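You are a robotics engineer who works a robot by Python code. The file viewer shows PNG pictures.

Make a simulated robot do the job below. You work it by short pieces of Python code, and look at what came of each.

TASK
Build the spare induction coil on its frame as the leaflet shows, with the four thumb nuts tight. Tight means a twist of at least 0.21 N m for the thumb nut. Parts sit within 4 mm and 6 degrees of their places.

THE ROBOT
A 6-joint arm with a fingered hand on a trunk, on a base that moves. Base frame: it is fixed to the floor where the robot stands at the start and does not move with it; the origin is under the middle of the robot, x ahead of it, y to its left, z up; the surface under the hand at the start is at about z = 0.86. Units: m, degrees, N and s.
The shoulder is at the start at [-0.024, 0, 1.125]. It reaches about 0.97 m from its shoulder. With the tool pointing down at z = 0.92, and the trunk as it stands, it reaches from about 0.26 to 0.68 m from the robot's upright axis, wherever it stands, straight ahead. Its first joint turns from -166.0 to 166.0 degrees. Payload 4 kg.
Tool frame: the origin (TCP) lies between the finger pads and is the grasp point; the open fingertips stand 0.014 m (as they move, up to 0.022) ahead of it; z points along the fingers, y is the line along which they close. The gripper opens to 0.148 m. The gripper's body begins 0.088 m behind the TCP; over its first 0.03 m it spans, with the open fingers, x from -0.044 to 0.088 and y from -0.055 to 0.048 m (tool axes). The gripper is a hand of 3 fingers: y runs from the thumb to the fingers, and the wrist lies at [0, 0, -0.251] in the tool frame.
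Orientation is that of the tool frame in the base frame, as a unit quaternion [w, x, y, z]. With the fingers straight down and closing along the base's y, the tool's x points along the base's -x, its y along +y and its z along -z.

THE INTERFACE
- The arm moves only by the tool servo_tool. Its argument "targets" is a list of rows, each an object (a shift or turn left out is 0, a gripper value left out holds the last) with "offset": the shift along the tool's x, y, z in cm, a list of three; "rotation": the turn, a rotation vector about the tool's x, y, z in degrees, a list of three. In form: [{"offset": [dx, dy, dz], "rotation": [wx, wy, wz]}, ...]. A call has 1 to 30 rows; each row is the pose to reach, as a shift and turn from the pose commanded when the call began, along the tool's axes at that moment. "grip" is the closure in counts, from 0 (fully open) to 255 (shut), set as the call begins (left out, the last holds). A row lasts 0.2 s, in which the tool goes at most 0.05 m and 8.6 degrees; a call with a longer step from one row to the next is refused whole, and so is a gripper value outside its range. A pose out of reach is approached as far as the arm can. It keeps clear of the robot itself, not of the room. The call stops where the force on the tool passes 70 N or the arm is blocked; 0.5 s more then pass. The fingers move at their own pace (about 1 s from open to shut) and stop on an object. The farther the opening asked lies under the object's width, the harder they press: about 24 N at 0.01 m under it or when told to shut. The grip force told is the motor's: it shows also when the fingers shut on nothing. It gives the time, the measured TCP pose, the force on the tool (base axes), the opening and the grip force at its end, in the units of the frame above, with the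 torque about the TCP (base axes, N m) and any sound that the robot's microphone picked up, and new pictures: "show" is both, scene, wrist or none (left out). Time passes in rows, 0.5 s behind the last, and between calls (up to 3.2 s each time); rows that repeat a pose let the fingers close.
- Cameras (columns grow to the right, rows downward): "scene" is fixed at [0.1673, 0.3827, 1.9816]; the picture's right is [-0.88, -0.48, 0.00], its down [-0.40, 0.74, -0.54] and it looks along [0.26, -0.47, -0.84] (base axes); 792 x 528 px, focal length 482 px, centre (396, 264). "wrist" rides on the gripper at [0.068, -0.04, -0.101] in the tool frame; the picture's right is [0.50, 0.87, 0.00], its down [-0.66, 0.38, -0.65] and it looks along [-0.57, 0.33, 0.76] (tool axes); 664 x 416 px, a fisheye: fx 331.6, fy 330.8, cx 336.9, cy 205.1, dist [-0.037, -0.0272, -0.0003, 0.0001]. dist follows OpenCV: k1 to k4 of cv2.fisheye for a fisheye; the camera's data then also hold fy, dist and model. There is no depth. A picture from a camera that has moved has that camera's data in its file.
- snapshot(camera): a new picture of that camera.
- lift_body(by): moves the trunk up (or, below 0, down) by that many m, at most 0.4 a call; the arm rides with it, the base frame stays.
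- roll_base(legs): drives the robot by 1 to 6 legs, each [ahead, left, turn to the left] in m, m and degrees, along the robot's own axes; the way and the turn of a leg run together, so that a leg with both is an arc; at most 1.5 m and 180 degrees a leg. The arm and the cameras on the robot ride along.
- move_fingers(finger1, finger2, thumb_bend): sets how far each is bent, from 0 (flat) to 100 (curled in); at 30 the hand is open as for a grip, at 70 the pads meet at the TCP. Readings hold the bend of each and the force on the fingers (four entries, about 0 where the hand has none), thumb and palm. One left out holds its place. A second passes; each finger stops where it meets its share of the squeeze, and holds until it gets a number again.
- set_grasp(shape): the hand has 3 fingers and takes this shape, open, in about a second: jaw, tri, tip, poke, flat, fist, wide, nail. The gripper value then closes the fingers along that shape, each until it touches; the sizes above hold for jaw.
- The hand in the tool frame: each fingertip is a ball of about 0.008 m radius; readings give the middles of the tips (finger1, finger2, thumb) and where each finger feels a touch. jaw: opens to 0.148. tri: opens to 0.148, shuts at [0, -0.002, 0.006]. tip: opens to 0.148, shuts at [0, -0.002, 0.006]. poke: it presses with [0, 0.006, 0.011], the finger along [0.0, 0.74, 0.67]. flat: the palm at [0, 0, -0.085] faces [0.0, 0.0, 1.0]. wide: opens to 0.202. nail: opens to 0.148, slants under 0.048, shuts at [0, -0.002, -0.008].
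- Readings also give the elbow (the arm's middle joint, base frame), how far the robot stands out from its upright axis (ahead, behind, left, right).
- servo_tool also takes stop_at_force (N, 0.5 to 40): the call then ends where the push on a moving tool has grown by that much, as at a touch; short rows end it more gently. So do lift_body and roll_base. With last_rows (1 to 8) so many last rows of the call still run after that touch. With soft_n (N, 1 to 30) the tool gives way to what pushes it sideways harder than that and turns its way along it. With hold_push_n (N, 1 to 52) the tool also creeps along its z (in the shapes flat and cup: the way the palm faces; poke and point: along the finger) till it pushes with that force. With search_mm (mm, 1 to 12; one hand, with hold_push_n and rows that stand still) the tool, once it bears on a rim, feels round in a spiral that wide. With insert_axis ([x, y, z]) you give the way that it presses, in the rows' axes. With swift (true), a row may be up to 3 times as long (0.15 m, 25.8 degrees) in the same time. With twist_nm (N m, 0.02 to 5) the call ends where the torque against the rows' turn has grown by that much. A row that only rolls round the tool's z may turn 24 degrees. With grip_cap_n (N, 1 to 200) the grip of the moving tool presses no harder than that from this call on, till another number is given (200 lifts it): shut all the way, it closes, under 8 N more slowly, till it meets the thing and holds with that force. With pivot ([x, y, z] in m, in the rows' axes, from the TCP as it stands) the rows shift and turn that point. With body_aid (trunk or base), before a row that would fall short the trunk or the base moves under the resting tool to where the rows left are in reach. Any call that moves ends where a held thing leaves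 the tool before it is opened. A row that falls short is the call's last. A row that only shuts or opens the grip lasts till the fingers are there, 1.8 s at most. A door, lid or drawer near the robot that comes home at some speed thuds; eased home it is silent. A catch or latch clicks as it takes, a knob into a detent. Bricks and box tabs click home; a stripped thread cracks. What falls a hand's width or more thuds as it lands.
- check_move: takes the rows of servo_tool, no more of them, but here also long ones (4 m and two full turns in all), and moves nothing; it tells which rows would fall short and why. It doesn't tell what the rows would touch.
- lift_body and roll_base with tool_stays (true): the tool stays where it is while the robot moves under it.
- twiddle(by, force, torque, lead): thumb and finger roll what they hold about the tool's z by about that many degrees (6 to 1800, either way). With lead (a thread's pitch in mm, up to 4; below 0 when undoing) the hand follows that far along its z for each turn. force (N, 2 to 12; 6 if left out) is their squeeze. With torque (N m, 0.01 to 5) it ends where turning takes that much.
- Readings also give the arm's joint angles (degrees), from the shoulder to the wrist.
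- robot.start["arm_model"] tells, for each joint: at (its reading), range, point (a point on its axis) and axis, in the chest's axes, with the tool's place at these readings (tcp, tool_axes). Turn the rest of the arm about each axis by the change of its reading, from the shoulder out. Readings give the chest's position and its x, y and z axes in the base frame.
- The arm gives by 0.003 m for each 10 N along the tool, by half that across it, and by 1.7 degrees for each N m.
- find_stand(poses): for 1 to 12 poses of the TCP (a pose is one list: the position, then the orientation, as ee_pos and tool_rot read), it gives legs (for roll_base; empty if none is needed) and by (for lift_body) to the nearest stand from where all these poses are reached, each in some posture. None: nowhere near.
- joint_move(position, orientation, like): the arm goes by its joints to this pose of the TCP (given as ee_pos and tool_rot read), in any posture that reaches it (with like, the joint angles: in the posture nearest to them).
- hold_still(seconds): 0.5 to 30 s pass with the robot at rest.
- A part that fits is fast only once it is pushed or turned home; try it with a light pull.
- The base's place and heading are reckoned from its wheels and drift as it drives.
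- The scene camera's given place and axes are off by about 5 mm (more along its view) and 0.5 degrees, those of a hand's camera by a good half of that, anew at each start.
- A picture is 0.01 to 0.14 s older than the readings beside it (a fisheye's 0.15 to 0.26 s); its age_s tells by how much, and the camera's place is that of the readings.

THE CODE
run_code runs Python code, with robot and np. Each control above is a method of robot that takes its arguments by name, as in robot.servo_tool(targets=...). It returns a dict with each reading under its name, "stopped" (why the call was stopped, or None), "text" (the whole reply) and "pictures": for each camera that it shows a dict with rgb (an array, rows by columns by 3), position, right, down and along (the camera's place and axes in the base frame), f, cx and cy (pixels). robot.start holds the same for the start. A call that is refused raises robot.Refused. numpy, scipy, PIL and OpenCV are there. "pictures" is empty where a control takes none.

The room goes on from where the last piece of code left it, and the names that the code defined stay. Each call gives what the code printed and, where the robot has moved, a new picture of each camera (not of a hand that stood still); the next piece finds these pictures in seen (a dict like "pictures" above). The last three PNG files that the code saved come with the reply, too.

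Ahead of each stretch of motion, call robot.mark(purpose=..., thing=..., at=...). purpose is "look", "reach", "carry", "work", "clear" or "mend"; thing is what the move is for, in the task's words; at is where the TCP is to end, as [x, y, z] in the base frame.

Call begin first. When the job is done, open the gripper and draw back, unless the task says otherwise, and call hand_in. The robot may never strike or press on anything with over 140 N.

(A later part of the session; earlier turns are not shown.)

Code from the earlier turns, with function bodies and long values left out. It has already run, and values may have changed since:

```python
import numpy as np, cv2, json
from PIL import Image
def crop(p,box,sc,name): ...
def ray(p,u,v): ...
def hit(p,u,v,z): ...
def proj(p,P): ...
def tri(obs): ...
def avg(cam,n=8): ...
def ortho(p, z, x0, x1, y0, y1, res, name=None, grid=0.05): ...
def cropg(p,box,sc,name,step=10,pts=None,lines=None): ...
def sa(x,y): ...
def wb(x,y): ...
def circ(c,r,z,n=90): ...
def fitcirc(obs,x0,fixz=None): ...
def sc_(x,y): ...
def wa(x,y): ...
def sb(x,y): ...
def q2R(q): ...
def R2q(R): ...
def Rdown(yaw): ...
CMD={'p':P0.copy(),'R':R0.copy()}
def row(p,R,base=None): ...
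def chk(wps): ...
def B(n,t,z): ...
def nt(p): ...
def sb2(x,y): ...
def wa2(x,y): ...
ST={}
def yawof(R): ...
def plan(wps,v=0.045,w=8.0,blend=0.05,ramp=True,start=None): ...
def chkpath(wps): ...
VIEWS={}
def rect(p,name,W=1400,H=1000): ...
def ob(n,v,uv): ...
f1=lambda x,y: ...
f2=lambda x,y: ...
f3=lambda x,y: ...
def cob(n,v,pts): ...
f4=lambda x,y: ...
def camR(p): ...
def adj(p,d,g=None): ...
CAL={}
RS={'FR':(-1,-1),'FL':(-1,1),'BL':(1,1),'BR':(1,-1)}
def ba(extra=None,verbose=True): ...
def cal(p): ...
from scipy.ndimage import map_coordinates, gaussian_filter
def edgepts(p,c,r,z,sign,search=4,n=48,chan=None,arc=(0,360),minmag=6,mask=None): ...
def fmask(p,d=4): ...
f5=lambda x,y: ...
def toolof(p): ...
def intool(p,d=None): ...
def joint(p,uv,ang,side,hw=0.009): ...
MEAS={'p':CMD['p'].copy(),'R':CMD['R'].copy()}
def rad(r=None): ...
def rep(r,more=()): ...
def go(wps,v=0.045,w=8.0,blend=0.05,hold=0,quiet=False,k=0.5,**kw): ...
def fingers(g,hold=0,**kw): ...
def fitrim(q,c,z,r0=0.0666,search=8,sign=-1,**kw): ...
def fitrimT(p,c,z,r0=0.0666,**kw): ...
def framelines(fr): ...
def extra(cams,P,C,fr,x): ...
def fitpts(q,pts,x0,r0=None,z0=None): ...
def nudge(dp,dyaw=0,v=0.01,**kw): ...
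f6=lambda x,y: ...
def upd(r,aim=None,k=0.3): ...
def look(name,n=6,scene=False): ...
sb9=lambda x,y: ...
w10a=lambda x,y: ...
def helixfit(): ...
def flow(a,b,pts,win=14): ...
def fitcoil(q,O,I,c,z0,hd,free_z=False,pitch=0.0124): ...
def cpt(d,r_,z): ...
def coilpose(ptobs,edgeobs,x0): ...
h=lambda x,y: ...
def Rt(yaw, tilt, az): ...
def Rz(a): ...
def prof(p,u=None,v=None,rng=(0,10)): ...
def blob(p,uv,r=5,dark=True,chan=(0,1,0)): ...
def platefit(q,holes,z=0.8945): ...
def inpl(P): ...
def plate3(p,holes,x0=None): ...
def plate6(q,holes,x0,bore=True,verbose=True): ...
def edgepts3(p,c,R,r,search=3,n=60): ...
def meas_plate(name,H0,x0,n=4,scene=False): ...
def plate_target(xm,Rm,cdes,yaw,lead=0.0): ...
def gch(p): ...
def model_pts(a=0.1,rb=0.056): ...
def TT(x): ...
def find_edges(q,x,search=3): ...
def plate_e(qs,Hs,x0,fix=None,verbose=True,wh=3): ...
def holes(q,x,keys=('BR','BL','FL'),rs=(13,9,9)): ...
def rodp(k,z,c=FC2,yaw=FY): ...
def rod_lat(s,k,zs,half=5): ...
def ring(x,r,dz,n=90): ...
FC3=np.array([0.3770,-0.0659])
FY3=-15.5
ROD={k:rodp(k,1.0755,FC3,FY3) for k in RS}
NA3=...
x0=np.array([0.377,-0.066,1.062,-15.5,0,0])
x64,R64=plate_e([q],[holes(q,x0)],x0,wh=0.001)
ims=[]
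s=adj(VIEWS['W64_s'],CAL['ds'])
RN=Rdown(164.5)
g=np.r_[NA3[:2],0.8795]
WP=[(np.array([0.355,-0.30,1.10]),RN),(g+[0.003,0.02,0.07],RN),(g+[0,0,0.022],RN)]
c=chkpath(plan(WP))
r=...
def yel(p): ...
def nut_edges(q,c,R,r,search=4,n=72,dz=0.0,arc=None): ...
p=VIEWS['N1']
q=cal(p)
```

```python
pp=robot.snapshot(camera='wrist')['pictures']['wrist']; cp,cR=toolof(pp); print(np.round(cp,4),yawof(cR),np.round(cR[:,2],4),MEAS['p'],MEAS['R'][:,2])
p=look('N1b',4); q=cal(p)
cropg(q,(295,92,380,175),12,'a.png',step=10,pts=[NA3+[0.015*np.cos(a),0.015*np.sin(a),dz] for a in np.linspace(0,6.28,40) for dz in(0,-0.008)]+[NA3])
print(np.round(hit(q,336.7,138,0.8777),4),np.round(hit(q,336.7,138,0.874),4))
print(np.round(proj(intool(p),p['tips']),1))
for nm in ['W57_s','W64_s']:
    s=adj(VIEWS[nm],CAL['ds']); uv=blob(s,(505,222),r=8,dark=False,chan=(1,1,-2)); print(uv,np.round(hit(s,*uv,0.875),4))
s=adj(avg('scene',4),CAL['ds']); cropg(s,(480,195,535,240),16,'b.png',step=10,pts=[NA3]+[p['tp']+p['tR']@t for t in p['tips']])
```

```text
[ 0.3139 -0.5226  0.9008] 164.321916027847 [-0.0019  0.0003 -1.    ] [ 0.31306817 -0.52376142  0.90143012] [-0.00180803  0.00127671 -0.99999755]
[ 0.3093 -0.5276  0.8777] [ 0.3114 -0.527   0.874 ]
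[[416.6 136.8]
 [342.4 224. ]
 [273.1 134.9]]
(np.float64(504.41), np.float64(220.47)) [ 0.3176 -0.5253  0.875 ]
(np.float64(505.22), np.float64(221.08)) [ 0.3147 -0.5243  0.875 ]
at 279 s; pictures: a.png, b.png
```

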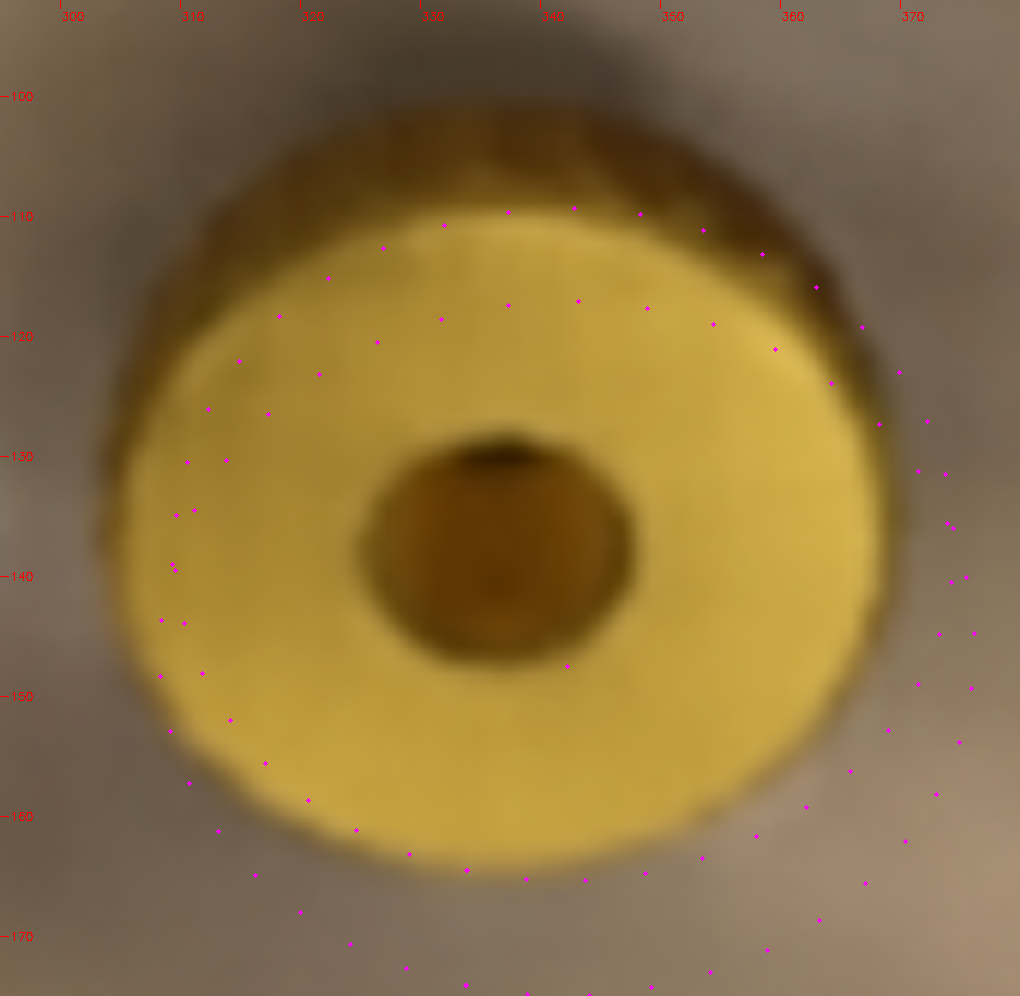

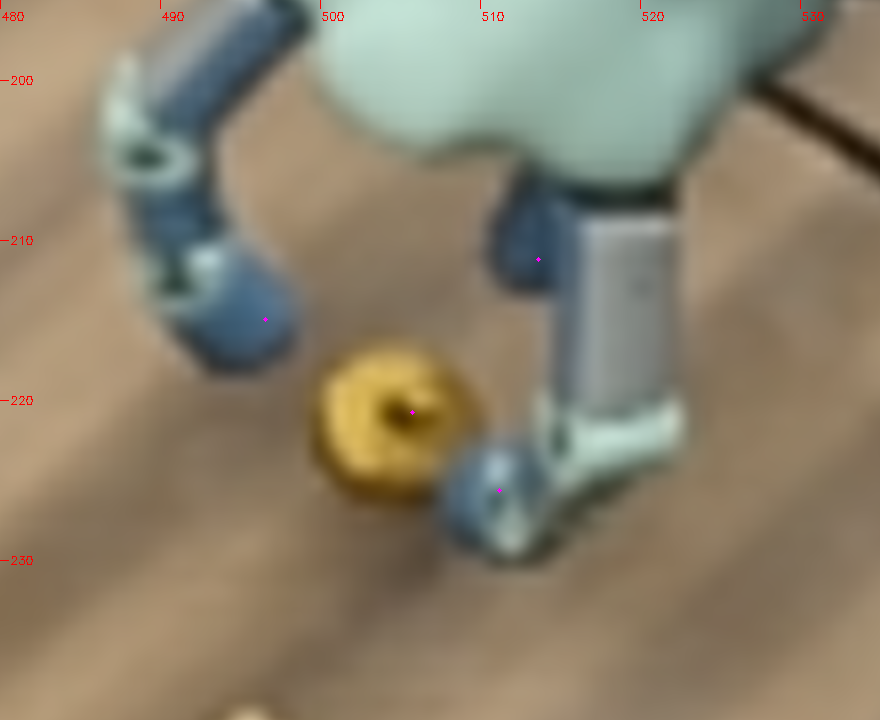

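```python
r=go([(np.r_[0.3137,-0.5242,0.8790],RN)],v=0.012,k=0.3)
r=fingers(255,hold=2); print(r['fingertips'])
p=look('N2',4); q=cal(p)
cropg(q,(280,110,400,260),8,'a.png',step=10,pts=[p['tp']+p['tR']@np.array([0.015*np.cos(a),0.015*np.sin(a),dz]) for a in np.linspace(0,6.28,40) for dz in(0.0015,)]+[p['tp']+p['tR']@np.array([0,0,0.0015])])
```

```text
t=279.7 stop: None read [0.3134, -0.5237, 0.8787] cam [ 0.3132 -0.5238  0.879 ] yaw 164.34 z [-0.0014 -0.0011 -1.    ] F [-0.2, -0.1, -0.2] T [0.01, -0.01, -0.01] w 0.045 ff 0.1 fingers [0.0, 0.0, 0.0, 0.1, 0.0, 0.1] rad [0.0316 0.0299 0.031 ] q [42.8, 26.5, 0.0, 121.6, 11.3, 26.8, -127.0]
t=281.5 stop: None read [0.3133, -0.5237, 0.8787] cam [ 0.3131 -0.5238  0.8789] yaw 164.34 z [-0.0014 -0.0012 -1.    ] F [0.1, 0.2, -0.3] T [0.05, 0.0, 0.01] w 0.0252 ff 17.3 fingers [17.0, 14.4, 0.0, 0.0, 15.1, 0.0] rad [0.0196 0.0183 0.0188] q [42.8, 26.5, 0.0, 121.6, 11.3, 26.8, -127.0]
   mean force : [0.2, -0.12, 0.08]
   touch : [[0.0128, 0.007, 0.0055], [-0.0104, 0.0079, 0.0055], [0.0014, -0.0144, 0.0054]]
[[0.0166, 0.0104, 0.0055], [-0.016, 0.0089, 0.0048], [-0.0002, -0.0188, 0.0057]]
at 282 s; pictures: scene, wrist, a.png
```

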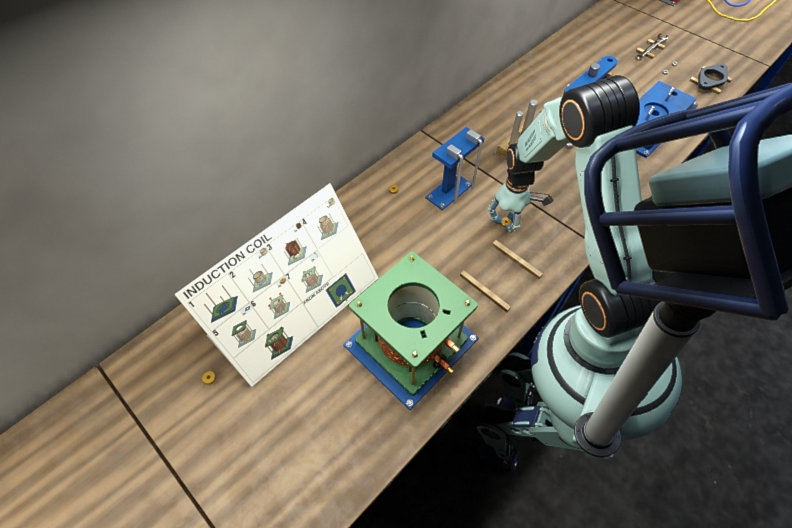

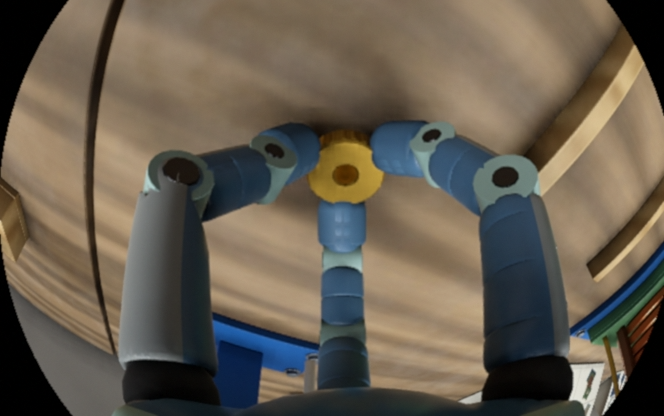

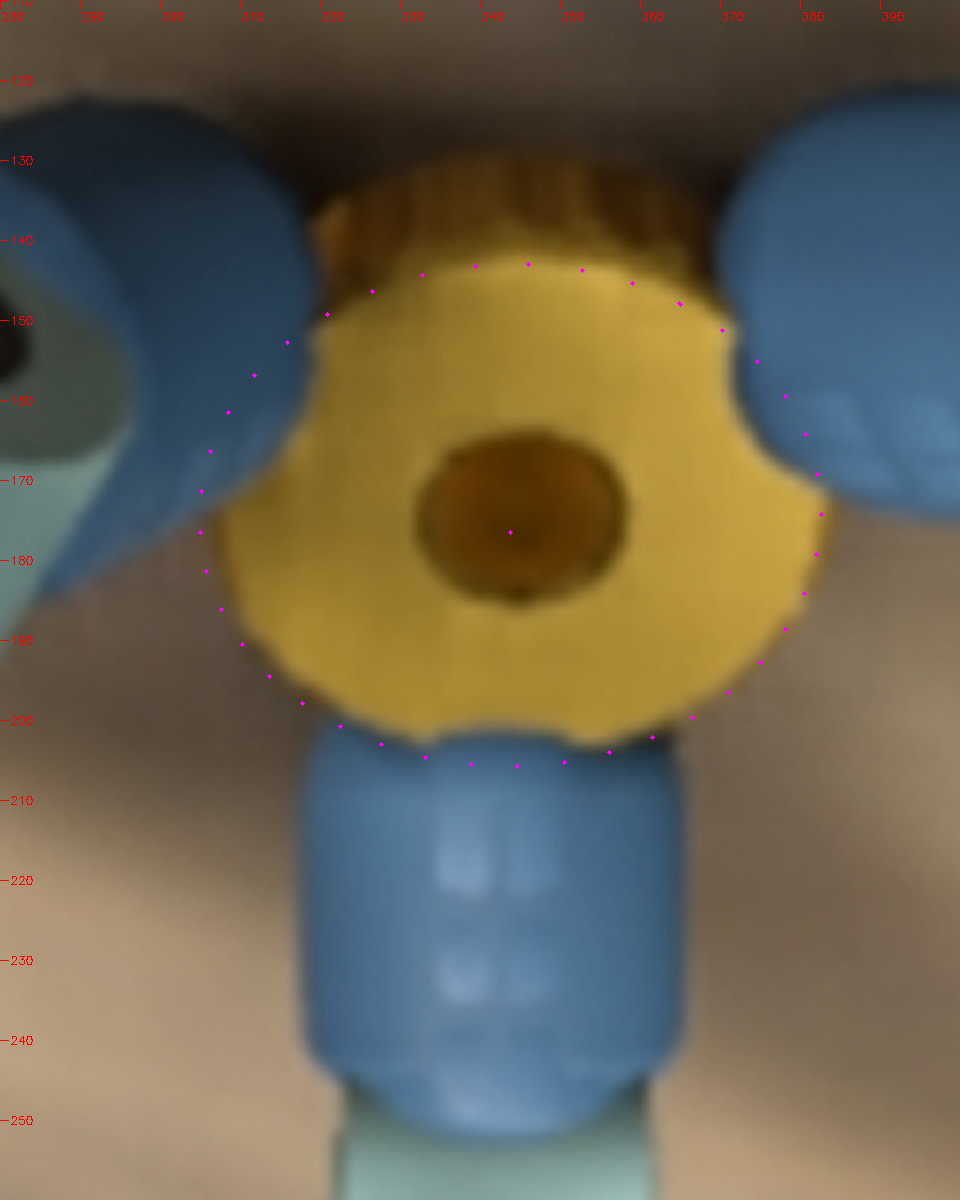

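```python
nin=np.array([0.0009,0.0001,0.0])
def over(k,z,R,nin): return np.r_[ROD[k][:2]-(R@nin)[:2],z]
t1=over('FR',1.116,RN,nin)
WP=[(CMD['p']+[0,0.004,0.05],RN),(np.array([0.335,-0.36,1.07]),RN),(np.array([0.32,-0.22,1.135]),RN),(t1+[0.006,-0.012,0.016],RN),(t1,RN)]
c=chkpath(plan(WP)); print(c)
if c.startswith('every'):
    robot.mark(purpose='carry',thing='thumb nut',at=over('FR',1.093,RN,nin).round(4).tolist())
    r=go(WP,v=0.04,hold=1); print(r['fingertips'])
    p=look('N3',4,True); q=cal(p)
    cropg(q,(280,60,410,220),7,'a.png',step=10,pts=[ROD['FR'],ROD['FR']-[0,0,0.0135]]+[p['tp']+p['tR']@np.array([0,0,0.0015])])
```

```text
every row is in reach
t=285.2 stop: None read [0.2754, -0.1258, 1.1172] cam [ 0.275  -0.1252  1.1169] yaw 164.37 z [-0.0016 -0.0009 -1.    ] F [0.5, 0.0, -0.2] T [0.03, 0.03, -0.03] w 0.0255 ff 23.9 fingers [25.4, 20.8, 0.0, 0.1, 20.4, 0.0] rad [0.0196 0.0174 0.0181] q [-26.4, -16.5, 0.0, 128.4, -4.0, 61.4, -46.2]
   touch : [[0.0131, 0.0068, 0.0049], [-0.011, 0.008, 0.0044], [0.0009, -0.0141, 0.0045]]
[[0.0166, 0.0104, 0.0055], [-0.0148, 0.0092, 0.0046], [0.0001, -0.0181, 0.0047]]
at 285 s; pictures: scene, wrist, a.png
```

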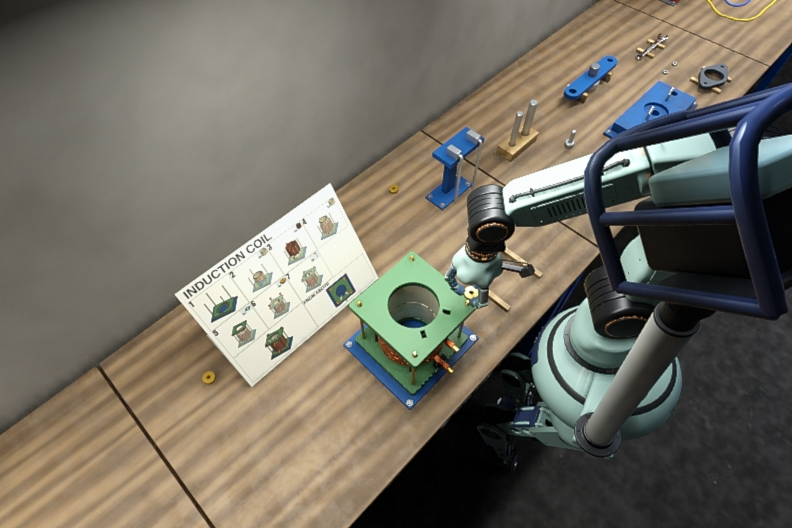

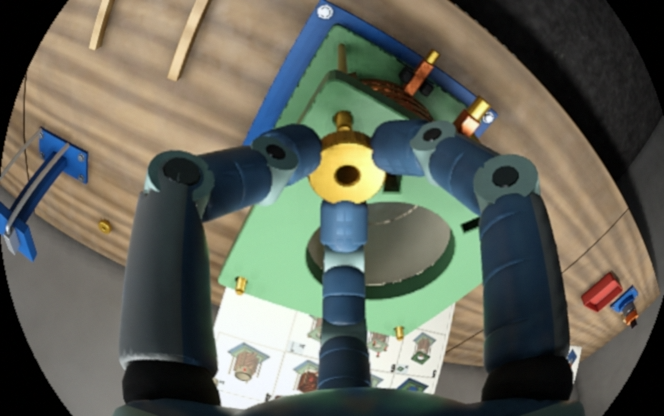

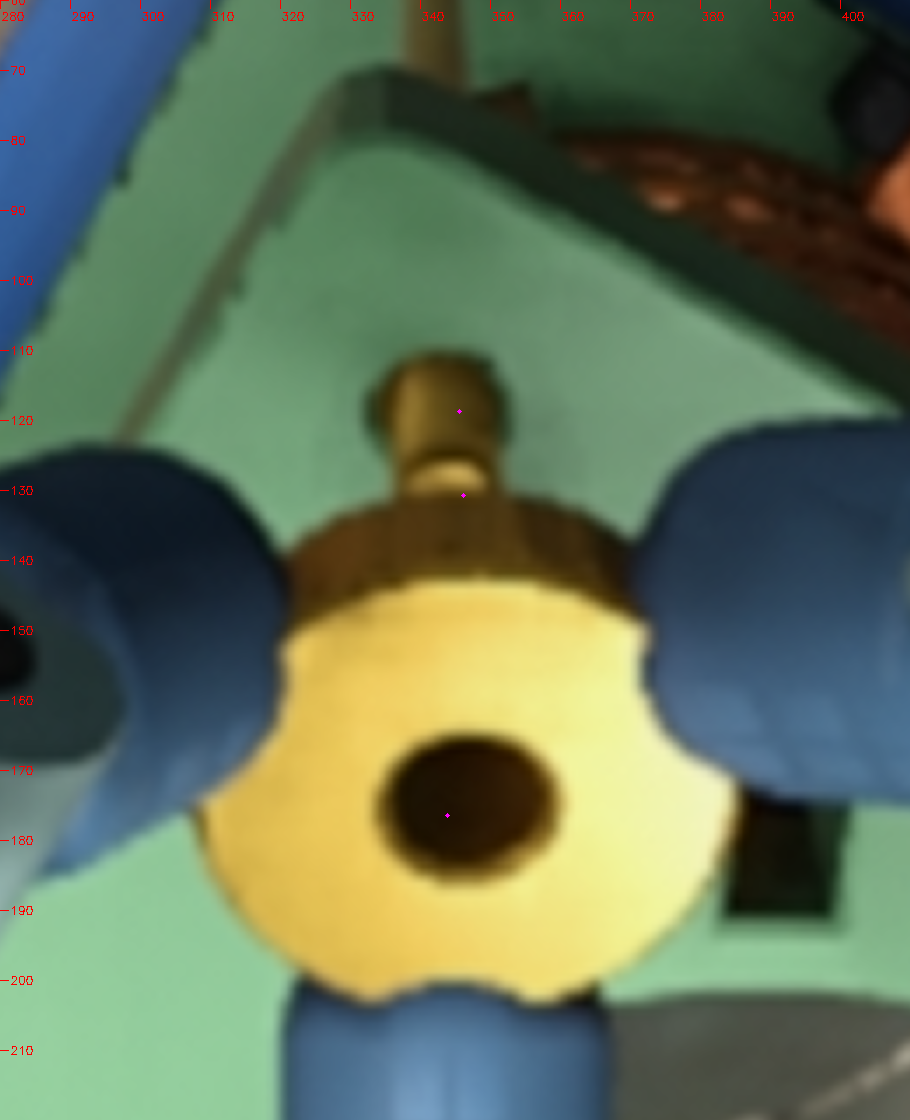

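```python
def nut_offset(p,rod_uv,hole_uv,zrod=1.0755,ztop=0.0012):
    q=cal(p); a=hit(q,*rod_uv,zrod); b=hit(q,*hole_uv,p['tp'][2]-ztop); return a,b,(a-b)[:2]
a,b,d=nut_offset(p,(343.7,130.5),(346.8,175.3)); print(np.round(a,4),np.round(b,4),np.round(d,4), 'base',np.round(hit(q,343.2,118.5,1.0621),4))
x,_=plate_e([q],[holes(q,x64,keys=('BR',),rs=(6,))],x64,wh=0.001); print(x, rodp('FR',1.0755,x[:2],x[3]))
t2=np.r_[CMD['p'][:2]+d,CMD['p'][2]]
r=go([(t2-[0,0,0.014],CMD['R']),(t2-[0,0,0.03],CMD['R'])],v=0.004,k=0,stop_at_force=3,blend=0.004)
p=look('N4',4); q=cal(p)
cropg(q,(280,100,410,220),7,'a.png',step=10,pts=[ROD['FR'],ROD['FR']-[0,0,0.0135]]+[p['tp']+p['tR']@np.array([0,0,0.0015])])
```

```text
[ 0.2759 -0.1244  1.0755] [ 0.274  -0.1243  1.1157] [ 0.0019 -0.0001] base [ 0.2758 -0.1244  1.0621]
holes [4.4  0.79] {np.str_('L'): (14, -0.16), np.str_('R'): (19, -0.14), np.str_('F'): (6, 0.7), np.str_('B'): (20, -0.1), np.str_('O'): (50, -0.09)} rest []
[  0.3772  -0.0675   1.0625 -15.6871  -0.0995   0.1971] [ 0.27571288 -0.12448197  1.0755    ]
t=287.3 stop: None read [0.2782, -0.1237, 1.0869] cam [ 0.2778 -0.1235  1.0869] yaw 164.36 z [-0.0016 -0.0018 -1.    ] F [0.4, -0.6, 0.0] T [0.01, 0.01, 0.02] w 0.0253 ff 24.1 fingers [25.6, 20.7, 0.1, 0.0, 20.2, 0.0] rad [0.0196 0.0174 0.0181] q [-25.8, -13.9, 0.0, 131.5, -4.1, 55.6, -46.4]
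   touch : [[0.0125, 0.0076, 0.0053], [-0.0108, 0.0078, 0.0052], [0.0018, -0.0141, 0.0044]]
at 287 s; pictures: scene, wrist, a.png
```

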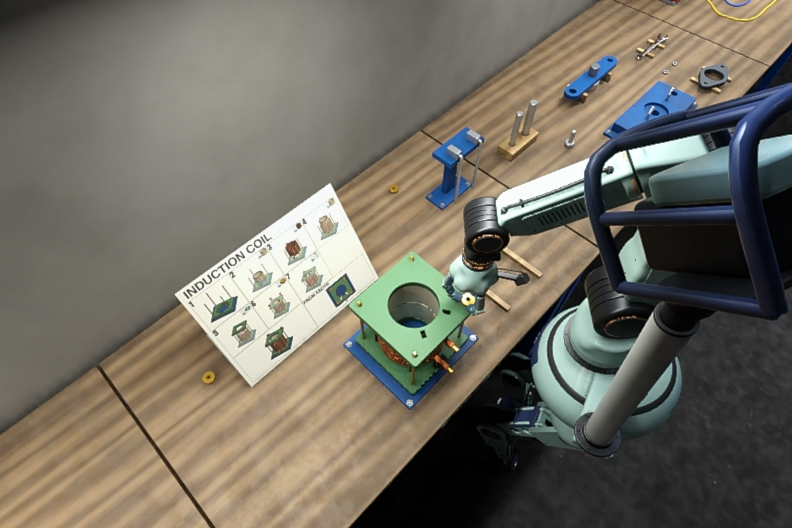

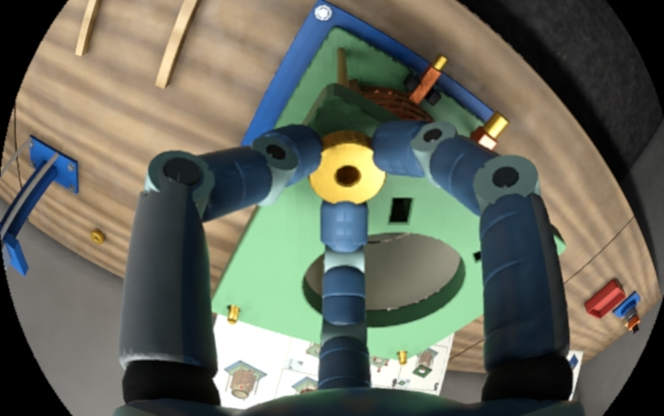

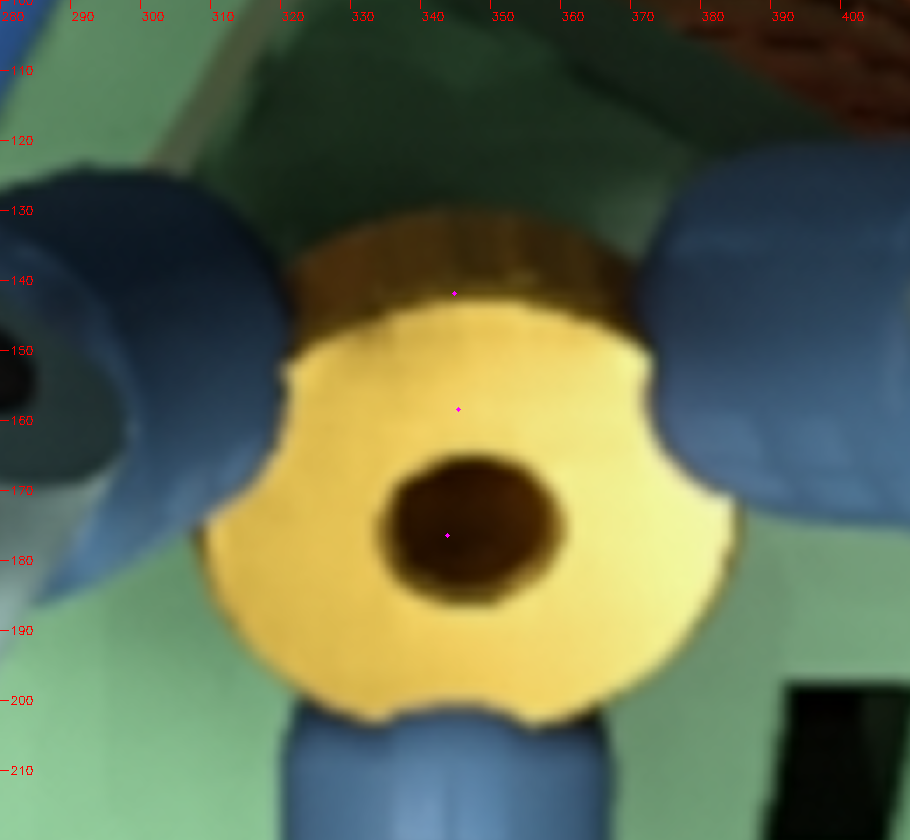

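```python
r=go([(CMD['p']-[0,0,0.008],CMD['R'])],v=0.0015,k=0,stop_at_force=3,hold=2)
p=look('N5',4,True); q=cal(p)
s=adj(VIEWS['N5_s'],CAL['ds']); cropg(s,(440,275,500,335),14,'b.png',step=10,pts=[ROD['FR'],ROD['FR']-[0,0,0.0135]])
```

```text
t=288.4 stop: stopped in row 3: the force on the tool changed by as much as was asked; the commanded pose now lies on the row's line, as far along as the tool got read [0.2783, -0.1246, 1.0854] cam [ 0.2785 -0.1239  1.0851] yaw 164.39 z [-0.0006  0.0004 -1.    ] F [3.1, -0.9, -2.7] T [0.03, -0.02, 0.01] w 0.0252 ff 24.3 fingers [24.9, 20.7, 0.1, 0.1, 19.8, 0.1] rad [0.0197 0.0185 0.0192] q [-25.8, -13.9, 0.0, 131.8, -4.0, 55.4, -46.4]
   touch : [[0.0123, 0.0068, 0.0042], [-0.0124, 0.0079, 0.0039], [0.0004, -0.0142, 0.0052]]
   stopped in row 3 : the force on the tool changed by as much as was asked; the commanded pose now lies on the row's line, as far along as the tool got
at 288 s; pictures: scene, wrist, b.png
```

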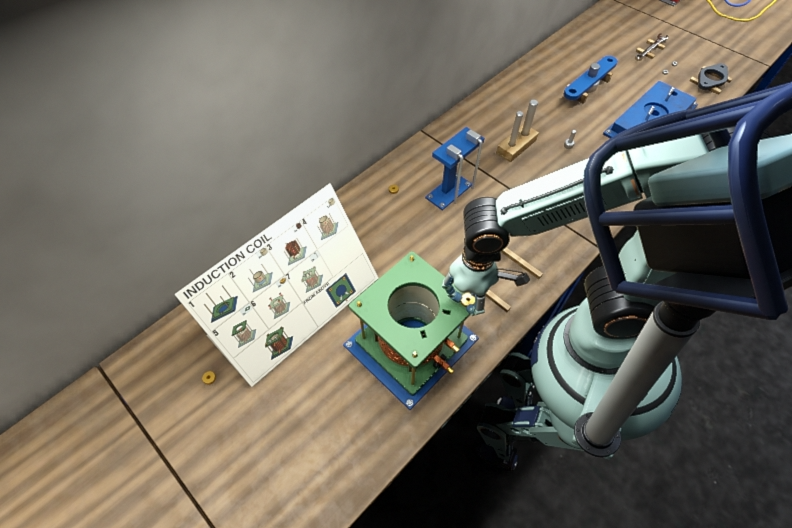

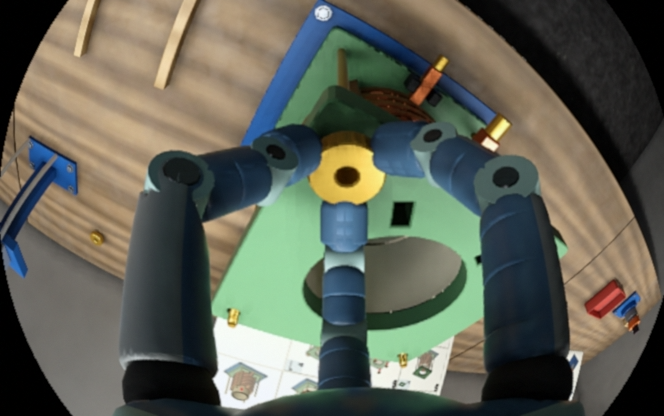

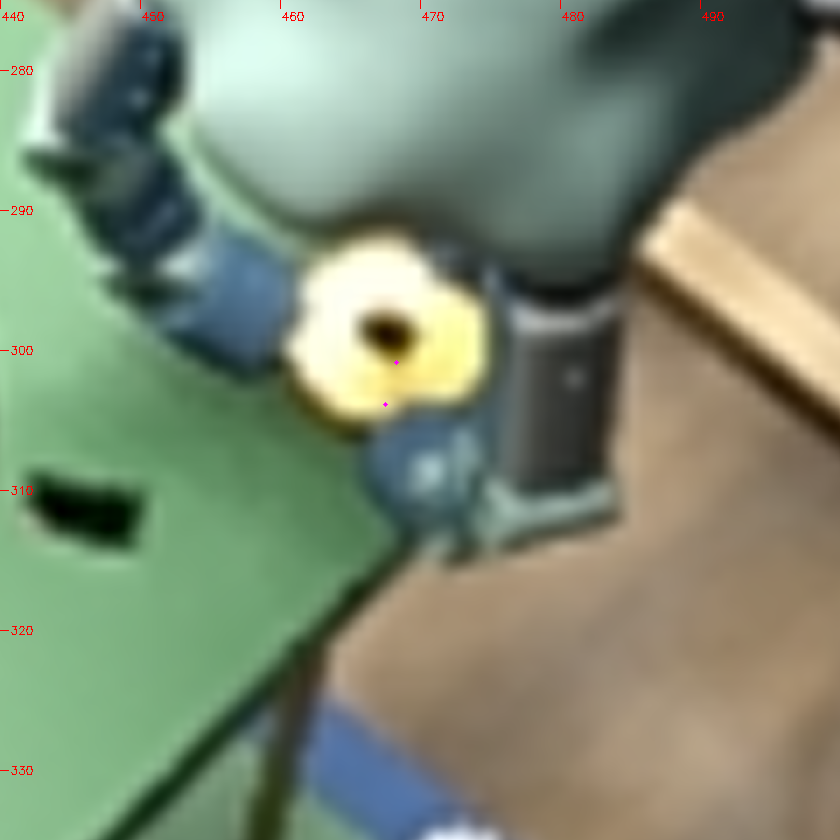

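```python
robot.mark(purpose='work',thing='thumb nut',at=[0.278,-0.124,1.076])
r=upd(robot.twiddle(by=720,lead=1.25,torque=0.1)); print(r['text'])
p=look('N6',4,True); q=cal(p)
cropg(q,(280,100,410,220),7,'a.png',step=10,pts=[ROD['FR'],ROD['FR']-[0,0,0.0135]]+[p['tp']+p['tR']@np.array([0,0,0.0015])])
```

```text
time: 328.0
ee_pos: [0.2763, -0.1236, 1.0834]
tool_rot: [-0.001, 0.99, -0.14, -0.004]
ft_force: [0.1, 0.5, 0.2]
mean force: [0.42, 0.14, 0.31]
torque: [0.01, 0.01, 0.0]
width: 0.0333
finger_force: 0.1
shape: tip
bend: [60.0, 61.0, 61.0]
finger forces: [0.0, 0.0, 0.0, 0.1, 0.0, 0.0]
fingertips: [[0.0226, 0.0129, 0.0064], [-0.0218, 0.0116, 0.0055], [-0.0001, -0.0245, 0.006]]
joint angles: [-25.6, -13.6, 0.0, 131.9, -3.5, 55.1, 133.5]
elbow: [0.0067, -0.2632, 1.5019]
trunk travel left (down, up): [-0.275, 0.042]
robot x, y, heading: [0.0261, -0.2401, -0.1]
stands out: [0.354, 0.278, 0.357, 0.26]
chest position: [-0.0266, -0.2421, 1.1298]
chest axes: [[0.9912, 0.0006, -0.1322], [-0.0006, 1.0, 0.0], [0.1322, 0.0001, 0.9912]]
fingers rolled: 720.0
strokes: 5
at 328 s; pictures: scene, wrist, a.png
```

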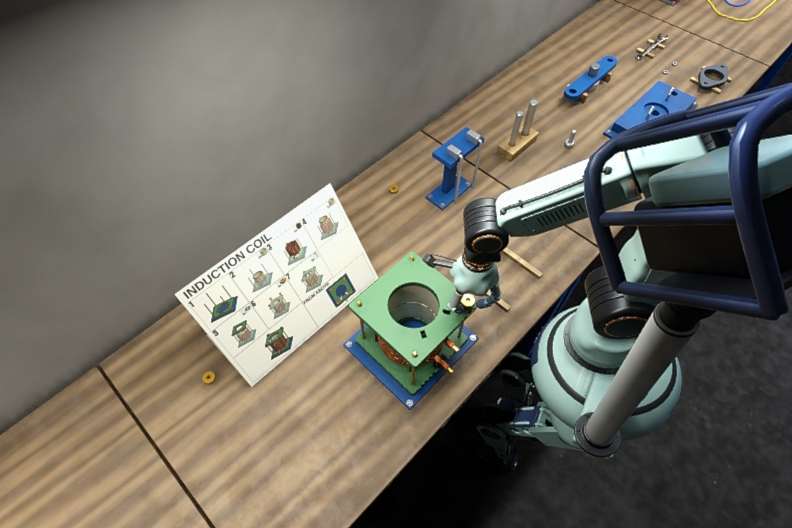

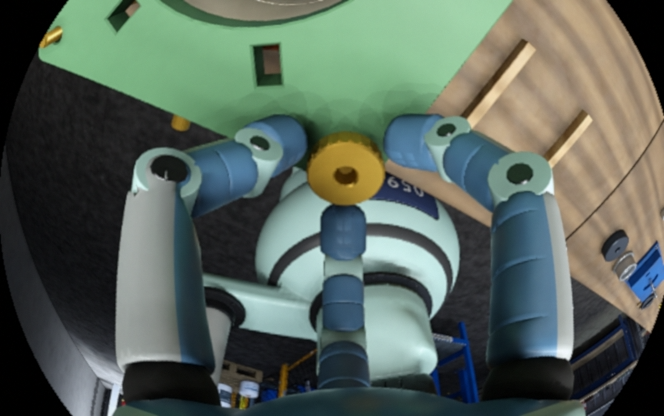

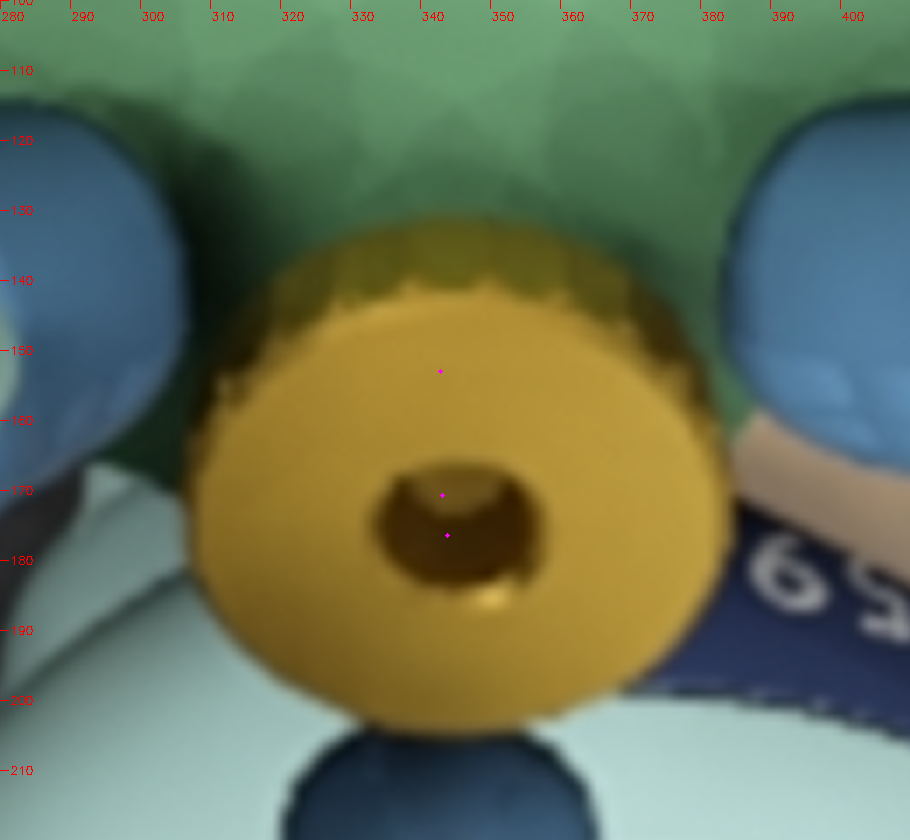

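```python
def j7(): return ST['joint angles'][6]
def roll_rows(ang,dz=0.0,step=23.5,lead_still=0,shift=(0,0)):
    n=max(1,int(np.ceil(abs(ang)/step))); rows=[{'offset':[0,0,0],'rotation':[0,0,0]}]*lead_still
    return rows+[{'offset':[shift[0]*100*i/n,shift[1]*100*i/n,dz*100*i/n],'rotation':[0,0,ang*i/n]} for i in range(1,n+1)]
def short(r): print('t=%.1f'%r['time'],(r.get('stopped') or '')[:70],np.round(MEAS['p'],4),'J7',r['joint angles'][6],'F',r['ft_force'],'T',r['torque'],'fing',np.array(r['finger forces'])[[0,1,4]],'touch z',[None if t is None else t[2] for t in r.get('touch',[])],r.get('sound',''),[k for k in r if 'sound' in k or 'heard' in k])
def unwind(to=-163,opn=190,still=1):
    r=upd(robot.servo_tool(targets=roll_rows(to-j7(),lead_still=still),grip=opn)); short(r); return r
def turn(to=163,lead=0.00125,tw=0.07,cap=8,step=23.5,still=1):
    a=to-j7(); r=upd(robot.servo_tool(targets=roll_rows(a,lead*a/360,step,still),grip=255,grip_cap_n=cap,twist_nm=tw)); short(r); return r
print(robot.check_move(targets=roll_rows(-296))['text'][:300])
r=unwind(still=0); r=turn()
p=look('N7',3); q=cal(p)
cropg(q,(280,100,410,220),7,'a.png',step=10,pts=[p['tp']+p['tR']@np.array([0,0,0.0015])])
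```

```text
every row is in reach
fingertips at the last pose, as now bent (base frame): [[0.267, -0.147, 1.077], [0.261, -0.104, 1.077], [0.301, -0.119, 1.077]]
t=331.1  [ 0.2759 -0.1232  1.0826] J7 -162.7 F [0.7, -0.3, -0.1] T [0.0, 0.01, 0.02] fing [0. 0. 0.] touch z []  []
t=335.2  [ 0.2778 -0.1247  1.0815] J7 163.3 F [-0.9, -0.2, -0.4] T [0.0, -0.01, 0.04] fing [7.9 7.3 8.5] touch z [0.0054, 0.0061, 0.0057]  []
at 335 s; pictures: scene, wrist, a.png
```

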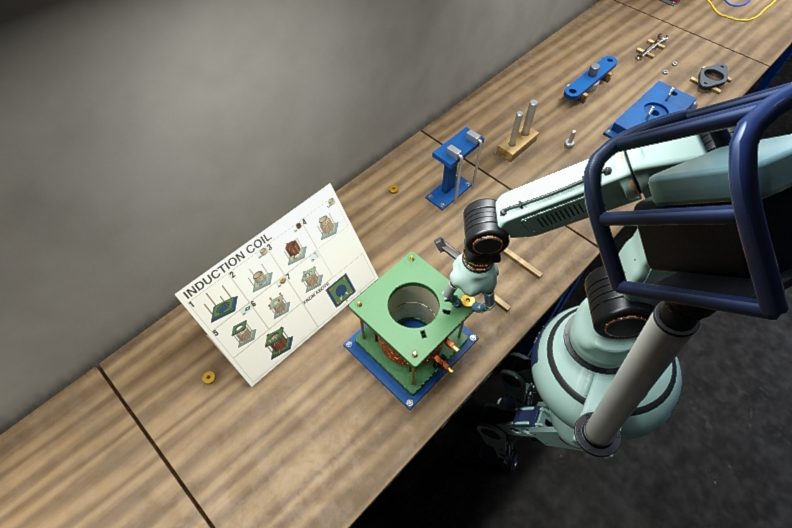

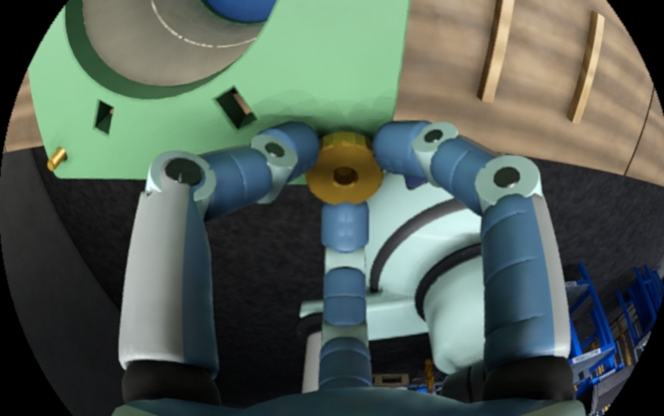

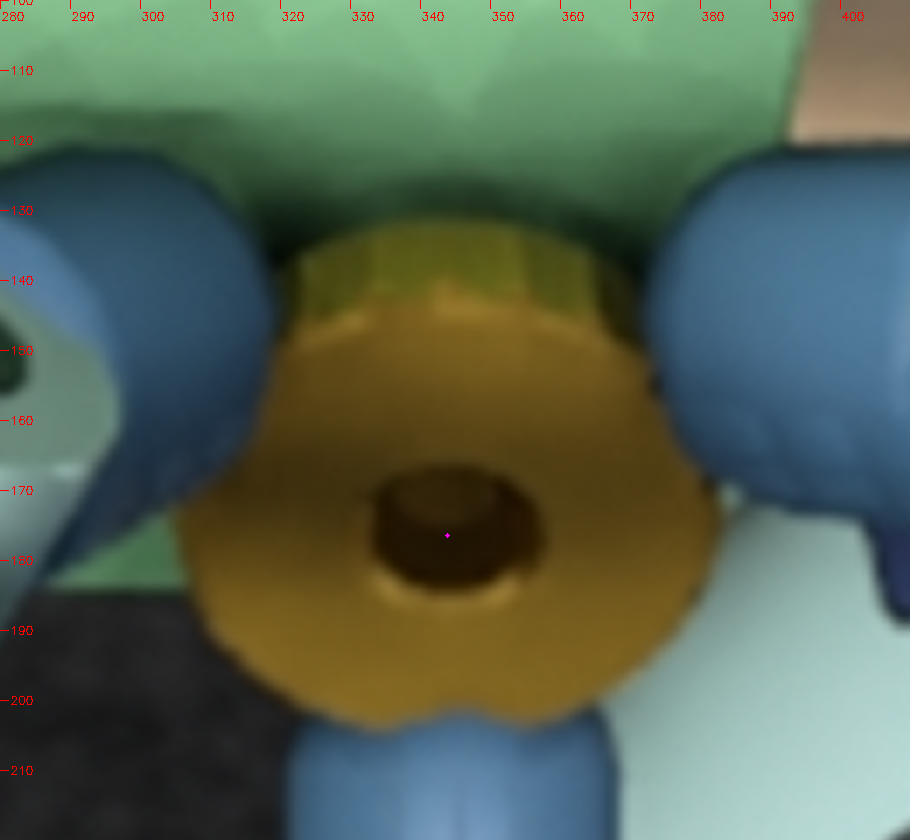

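```python
def rundown(nmax=6,tw=0.07):
    for i in range(nmax):
        r=unwind()
        if r.get('stopped'): return r
        r=turn(tw=tw)
        if r.get('stopped') or r['torque'][2]>0.09: return r
    return r
r=rundown(4)
p=look('N8',3,True); q=cal(p)
cropg(q,(280,100,410,220),7,'a.png',step=10,pts=[p['tp']+p['tR']@np.array([0,0,0.0015])]); print(r['text'])
```

```text
t=339.3  [ 0.2763 -0.1233  1.0815] J7 -163.1 F [0.3, -0.3, 0.6] T [0.03, -0.03, -0.01] fing [0.1 0.  0. ] touch z []  []
t=343.2  [ 0.2779 -0.1242  1.0801] J7 162.8 F [3.5, -1.3, 0.7] T [0.0, -0.02, 0.04] fing [8.6 7.1 9.1] touch z [0.0059, 0.0055, 0.0056]  []
t=347.8  [ 0.2766 -0.1228  1.0814] J7 -163.1 F [-0.3, -0.1, 0.7] T [-0.01, 0.01, -0.03] fing [0.1 0.  0. ] touch z []  []
t=352.1  [ 0.2779 -0.1242  1.0799] J7 163.2 F [2.7, -2.3, -0.4] T [0.01, -0.06, 0.06] fing [6.6 7.6 6.9] touch z [0.0056, 0.0067, 0.006]  []
t=356.2  [ 0.2768 -0.1235  1.079 ] J7 -163.3 F [-0.1, 0.2, -0.2] T [0.03, 0.02, 0.02] fing [0. 0. 0.] touch z []  []
t=360.1  [ 0.2764 -0.125   1.0777] J7 163.6 F [-1.7, -3.4, -0.7] T [0.0, -0.01, 0.06] fing [4.9 8.4 7. ] touch z [0.0045, 0.0042, 0.0057]  []
t=364.2  [ 0.2773 -0.1223  1.0788] J7 -163.4 F [0.0, 0.3, 0.5] T [-0.01, 0.0, -0.02] fing [0.  0.  0.1] touch z []  []
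t=368.1  [ 0.2768 -0.1234  1.0775] J7 162.7 F [-0.2, 0.1, 0.0] T [0.0, 0.01, 0.1] fing [3.2 5.7 6.7] touch z [0.0054, 0.0059, 0.0054]  []
time: 368.1
ee_pos: [0.2767, -0.1237, 1.077]
tool_rot: [-0.001, 0.923, -0.384, -0.003]
ft_force: [-0.2, 0.1, 0.0]
torque: [0.0, 0.01, 0.1]
width: 0.0257
finger_force: 7.0
shape: tip
bend: [64.0, 64.0, 63.0]
finger forces: [3.2, 5.7, 0.0, 0.0, 6.7, 0.1]
fingertips: [[0.0163, 0.0107, 0.0046], [-0.0173, 0.01, 0.0058], [0.0001, -0.0204, 0.0058]]
touch: [[0.0134, 0.0061, 0.0054], [-0.0129, 0.0055, 0.0059], [0.0001, -0.015, 0.0054]]
joint angles: [-25.5, -13.3, 0.0, 132.6, -3.6, 53.9, 162.7]
elbow: [0.0074, -0.2629, 1.5015]
joints allow a turn about the tool's z of: [10.0, -330.0]
trunk travel left (down, up): [-0.275, 0.042]
robot x, y, heading: [0.0261, -0.2401, -0.1]
stands out: [0.355, 0.278, 0.357, 0.26]
chest position: [-0.026, -0.242, 1.1302]
chest axes: [[0.9912, 0.0007, -0.1322], [-0.0007, 1.0, 0.0], [0.1322, 0.0001, 0.9912]]
at 368 s; pictures: scene, wrist, a.png
```

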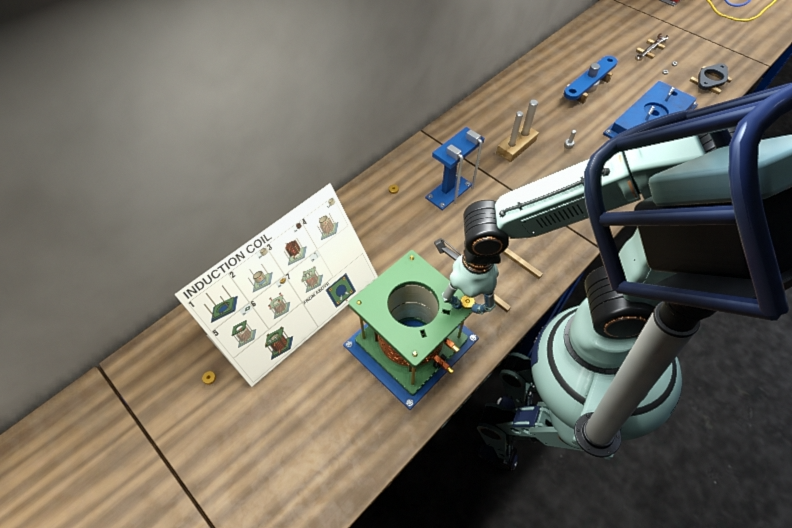

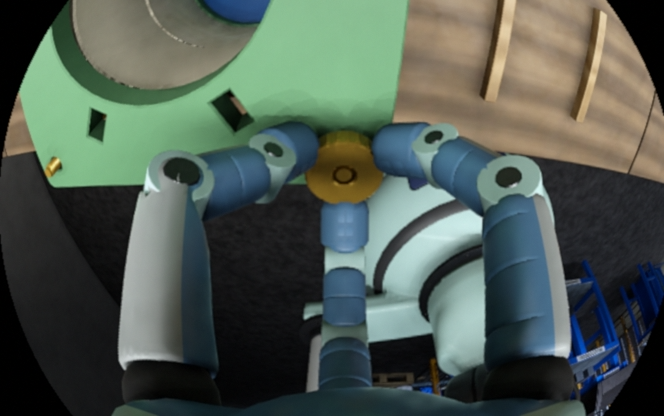

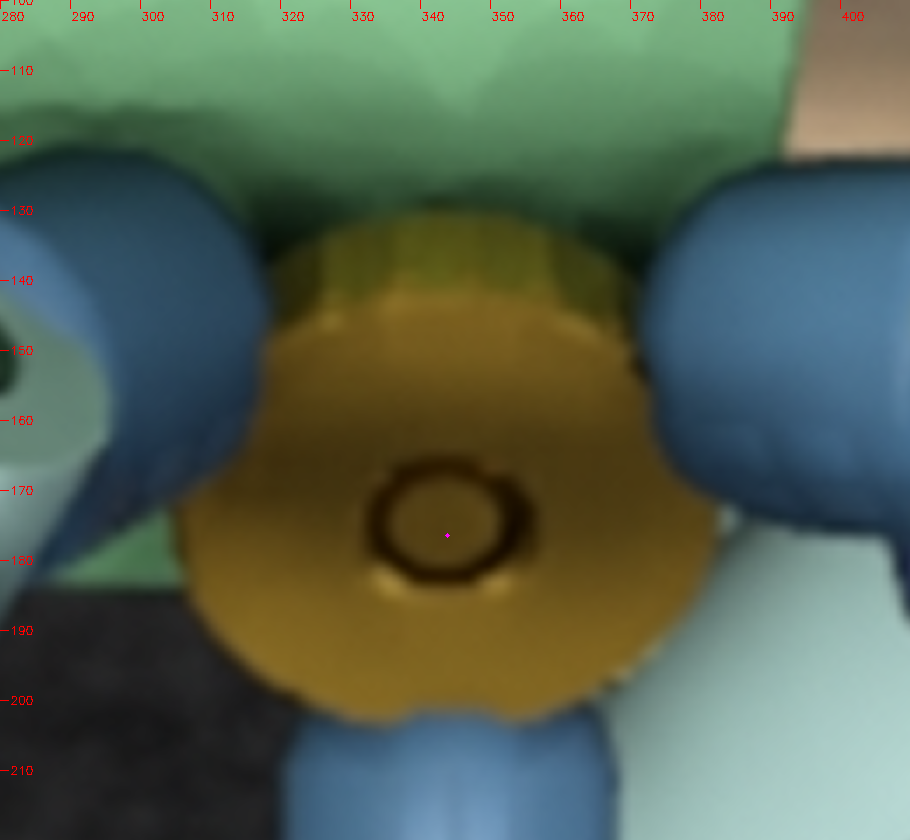

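```python
for nm in ('N7','N8'):
    q=cal(VIEWS[nm]); x,R=plate_e([q],[{'FL':proj(q,rodp('FL',1.0621,FC3,FY3))}],x64 if nm=='N7' else x+[0,0,0.002,0,1,1]*np.array([1,1,1,1,-1,1]),wh=0.001)
    print(nm,x,{k:round(float((x[:3]+R@np.r_[np.array(RS[k])*0.0823,0])[2]),4) for k in RS})
a=cropg(VIEWS['N5_s'],(335,240,490,410),5,None,step=20); b=cropg(VIEWS['N8_s'],(335,240,490,410),5,None,step=20)
Image.fromarray(np.hstack([a,b])).save('a.png')
a=cropg(VIEWS['N7'],(10,0,290,200),3,None,step=20); b=cropg(VIEWS['N8'],(10,0,290,200),3,None,step=20)
Image.fromarray(np.hstack([a,b])).save('b.png')
```

```text
holes [0. 0.] {np.str_('F'): (1, -0.0)} rest []
N7 [  0.4184  -0.0532   1.0626  86.083   28.2106 -40.465 ] {'FR': 1.092, 'FL': 1.1438, 'BL': 1.0332, 'BR': 0.9814}
holes [-0. -0.] {np.str_('O'): (1, -0.0)} rest []
N8 [  0.4015  -0.0189   1.0765 103.8505   8.1765 -39.0036] {'FR': 1.1034, 'FL': 1.1458, 'BL': 1.0496, 'BR': 1.0072}
at 368 s; pictures: a.png, b.png
```

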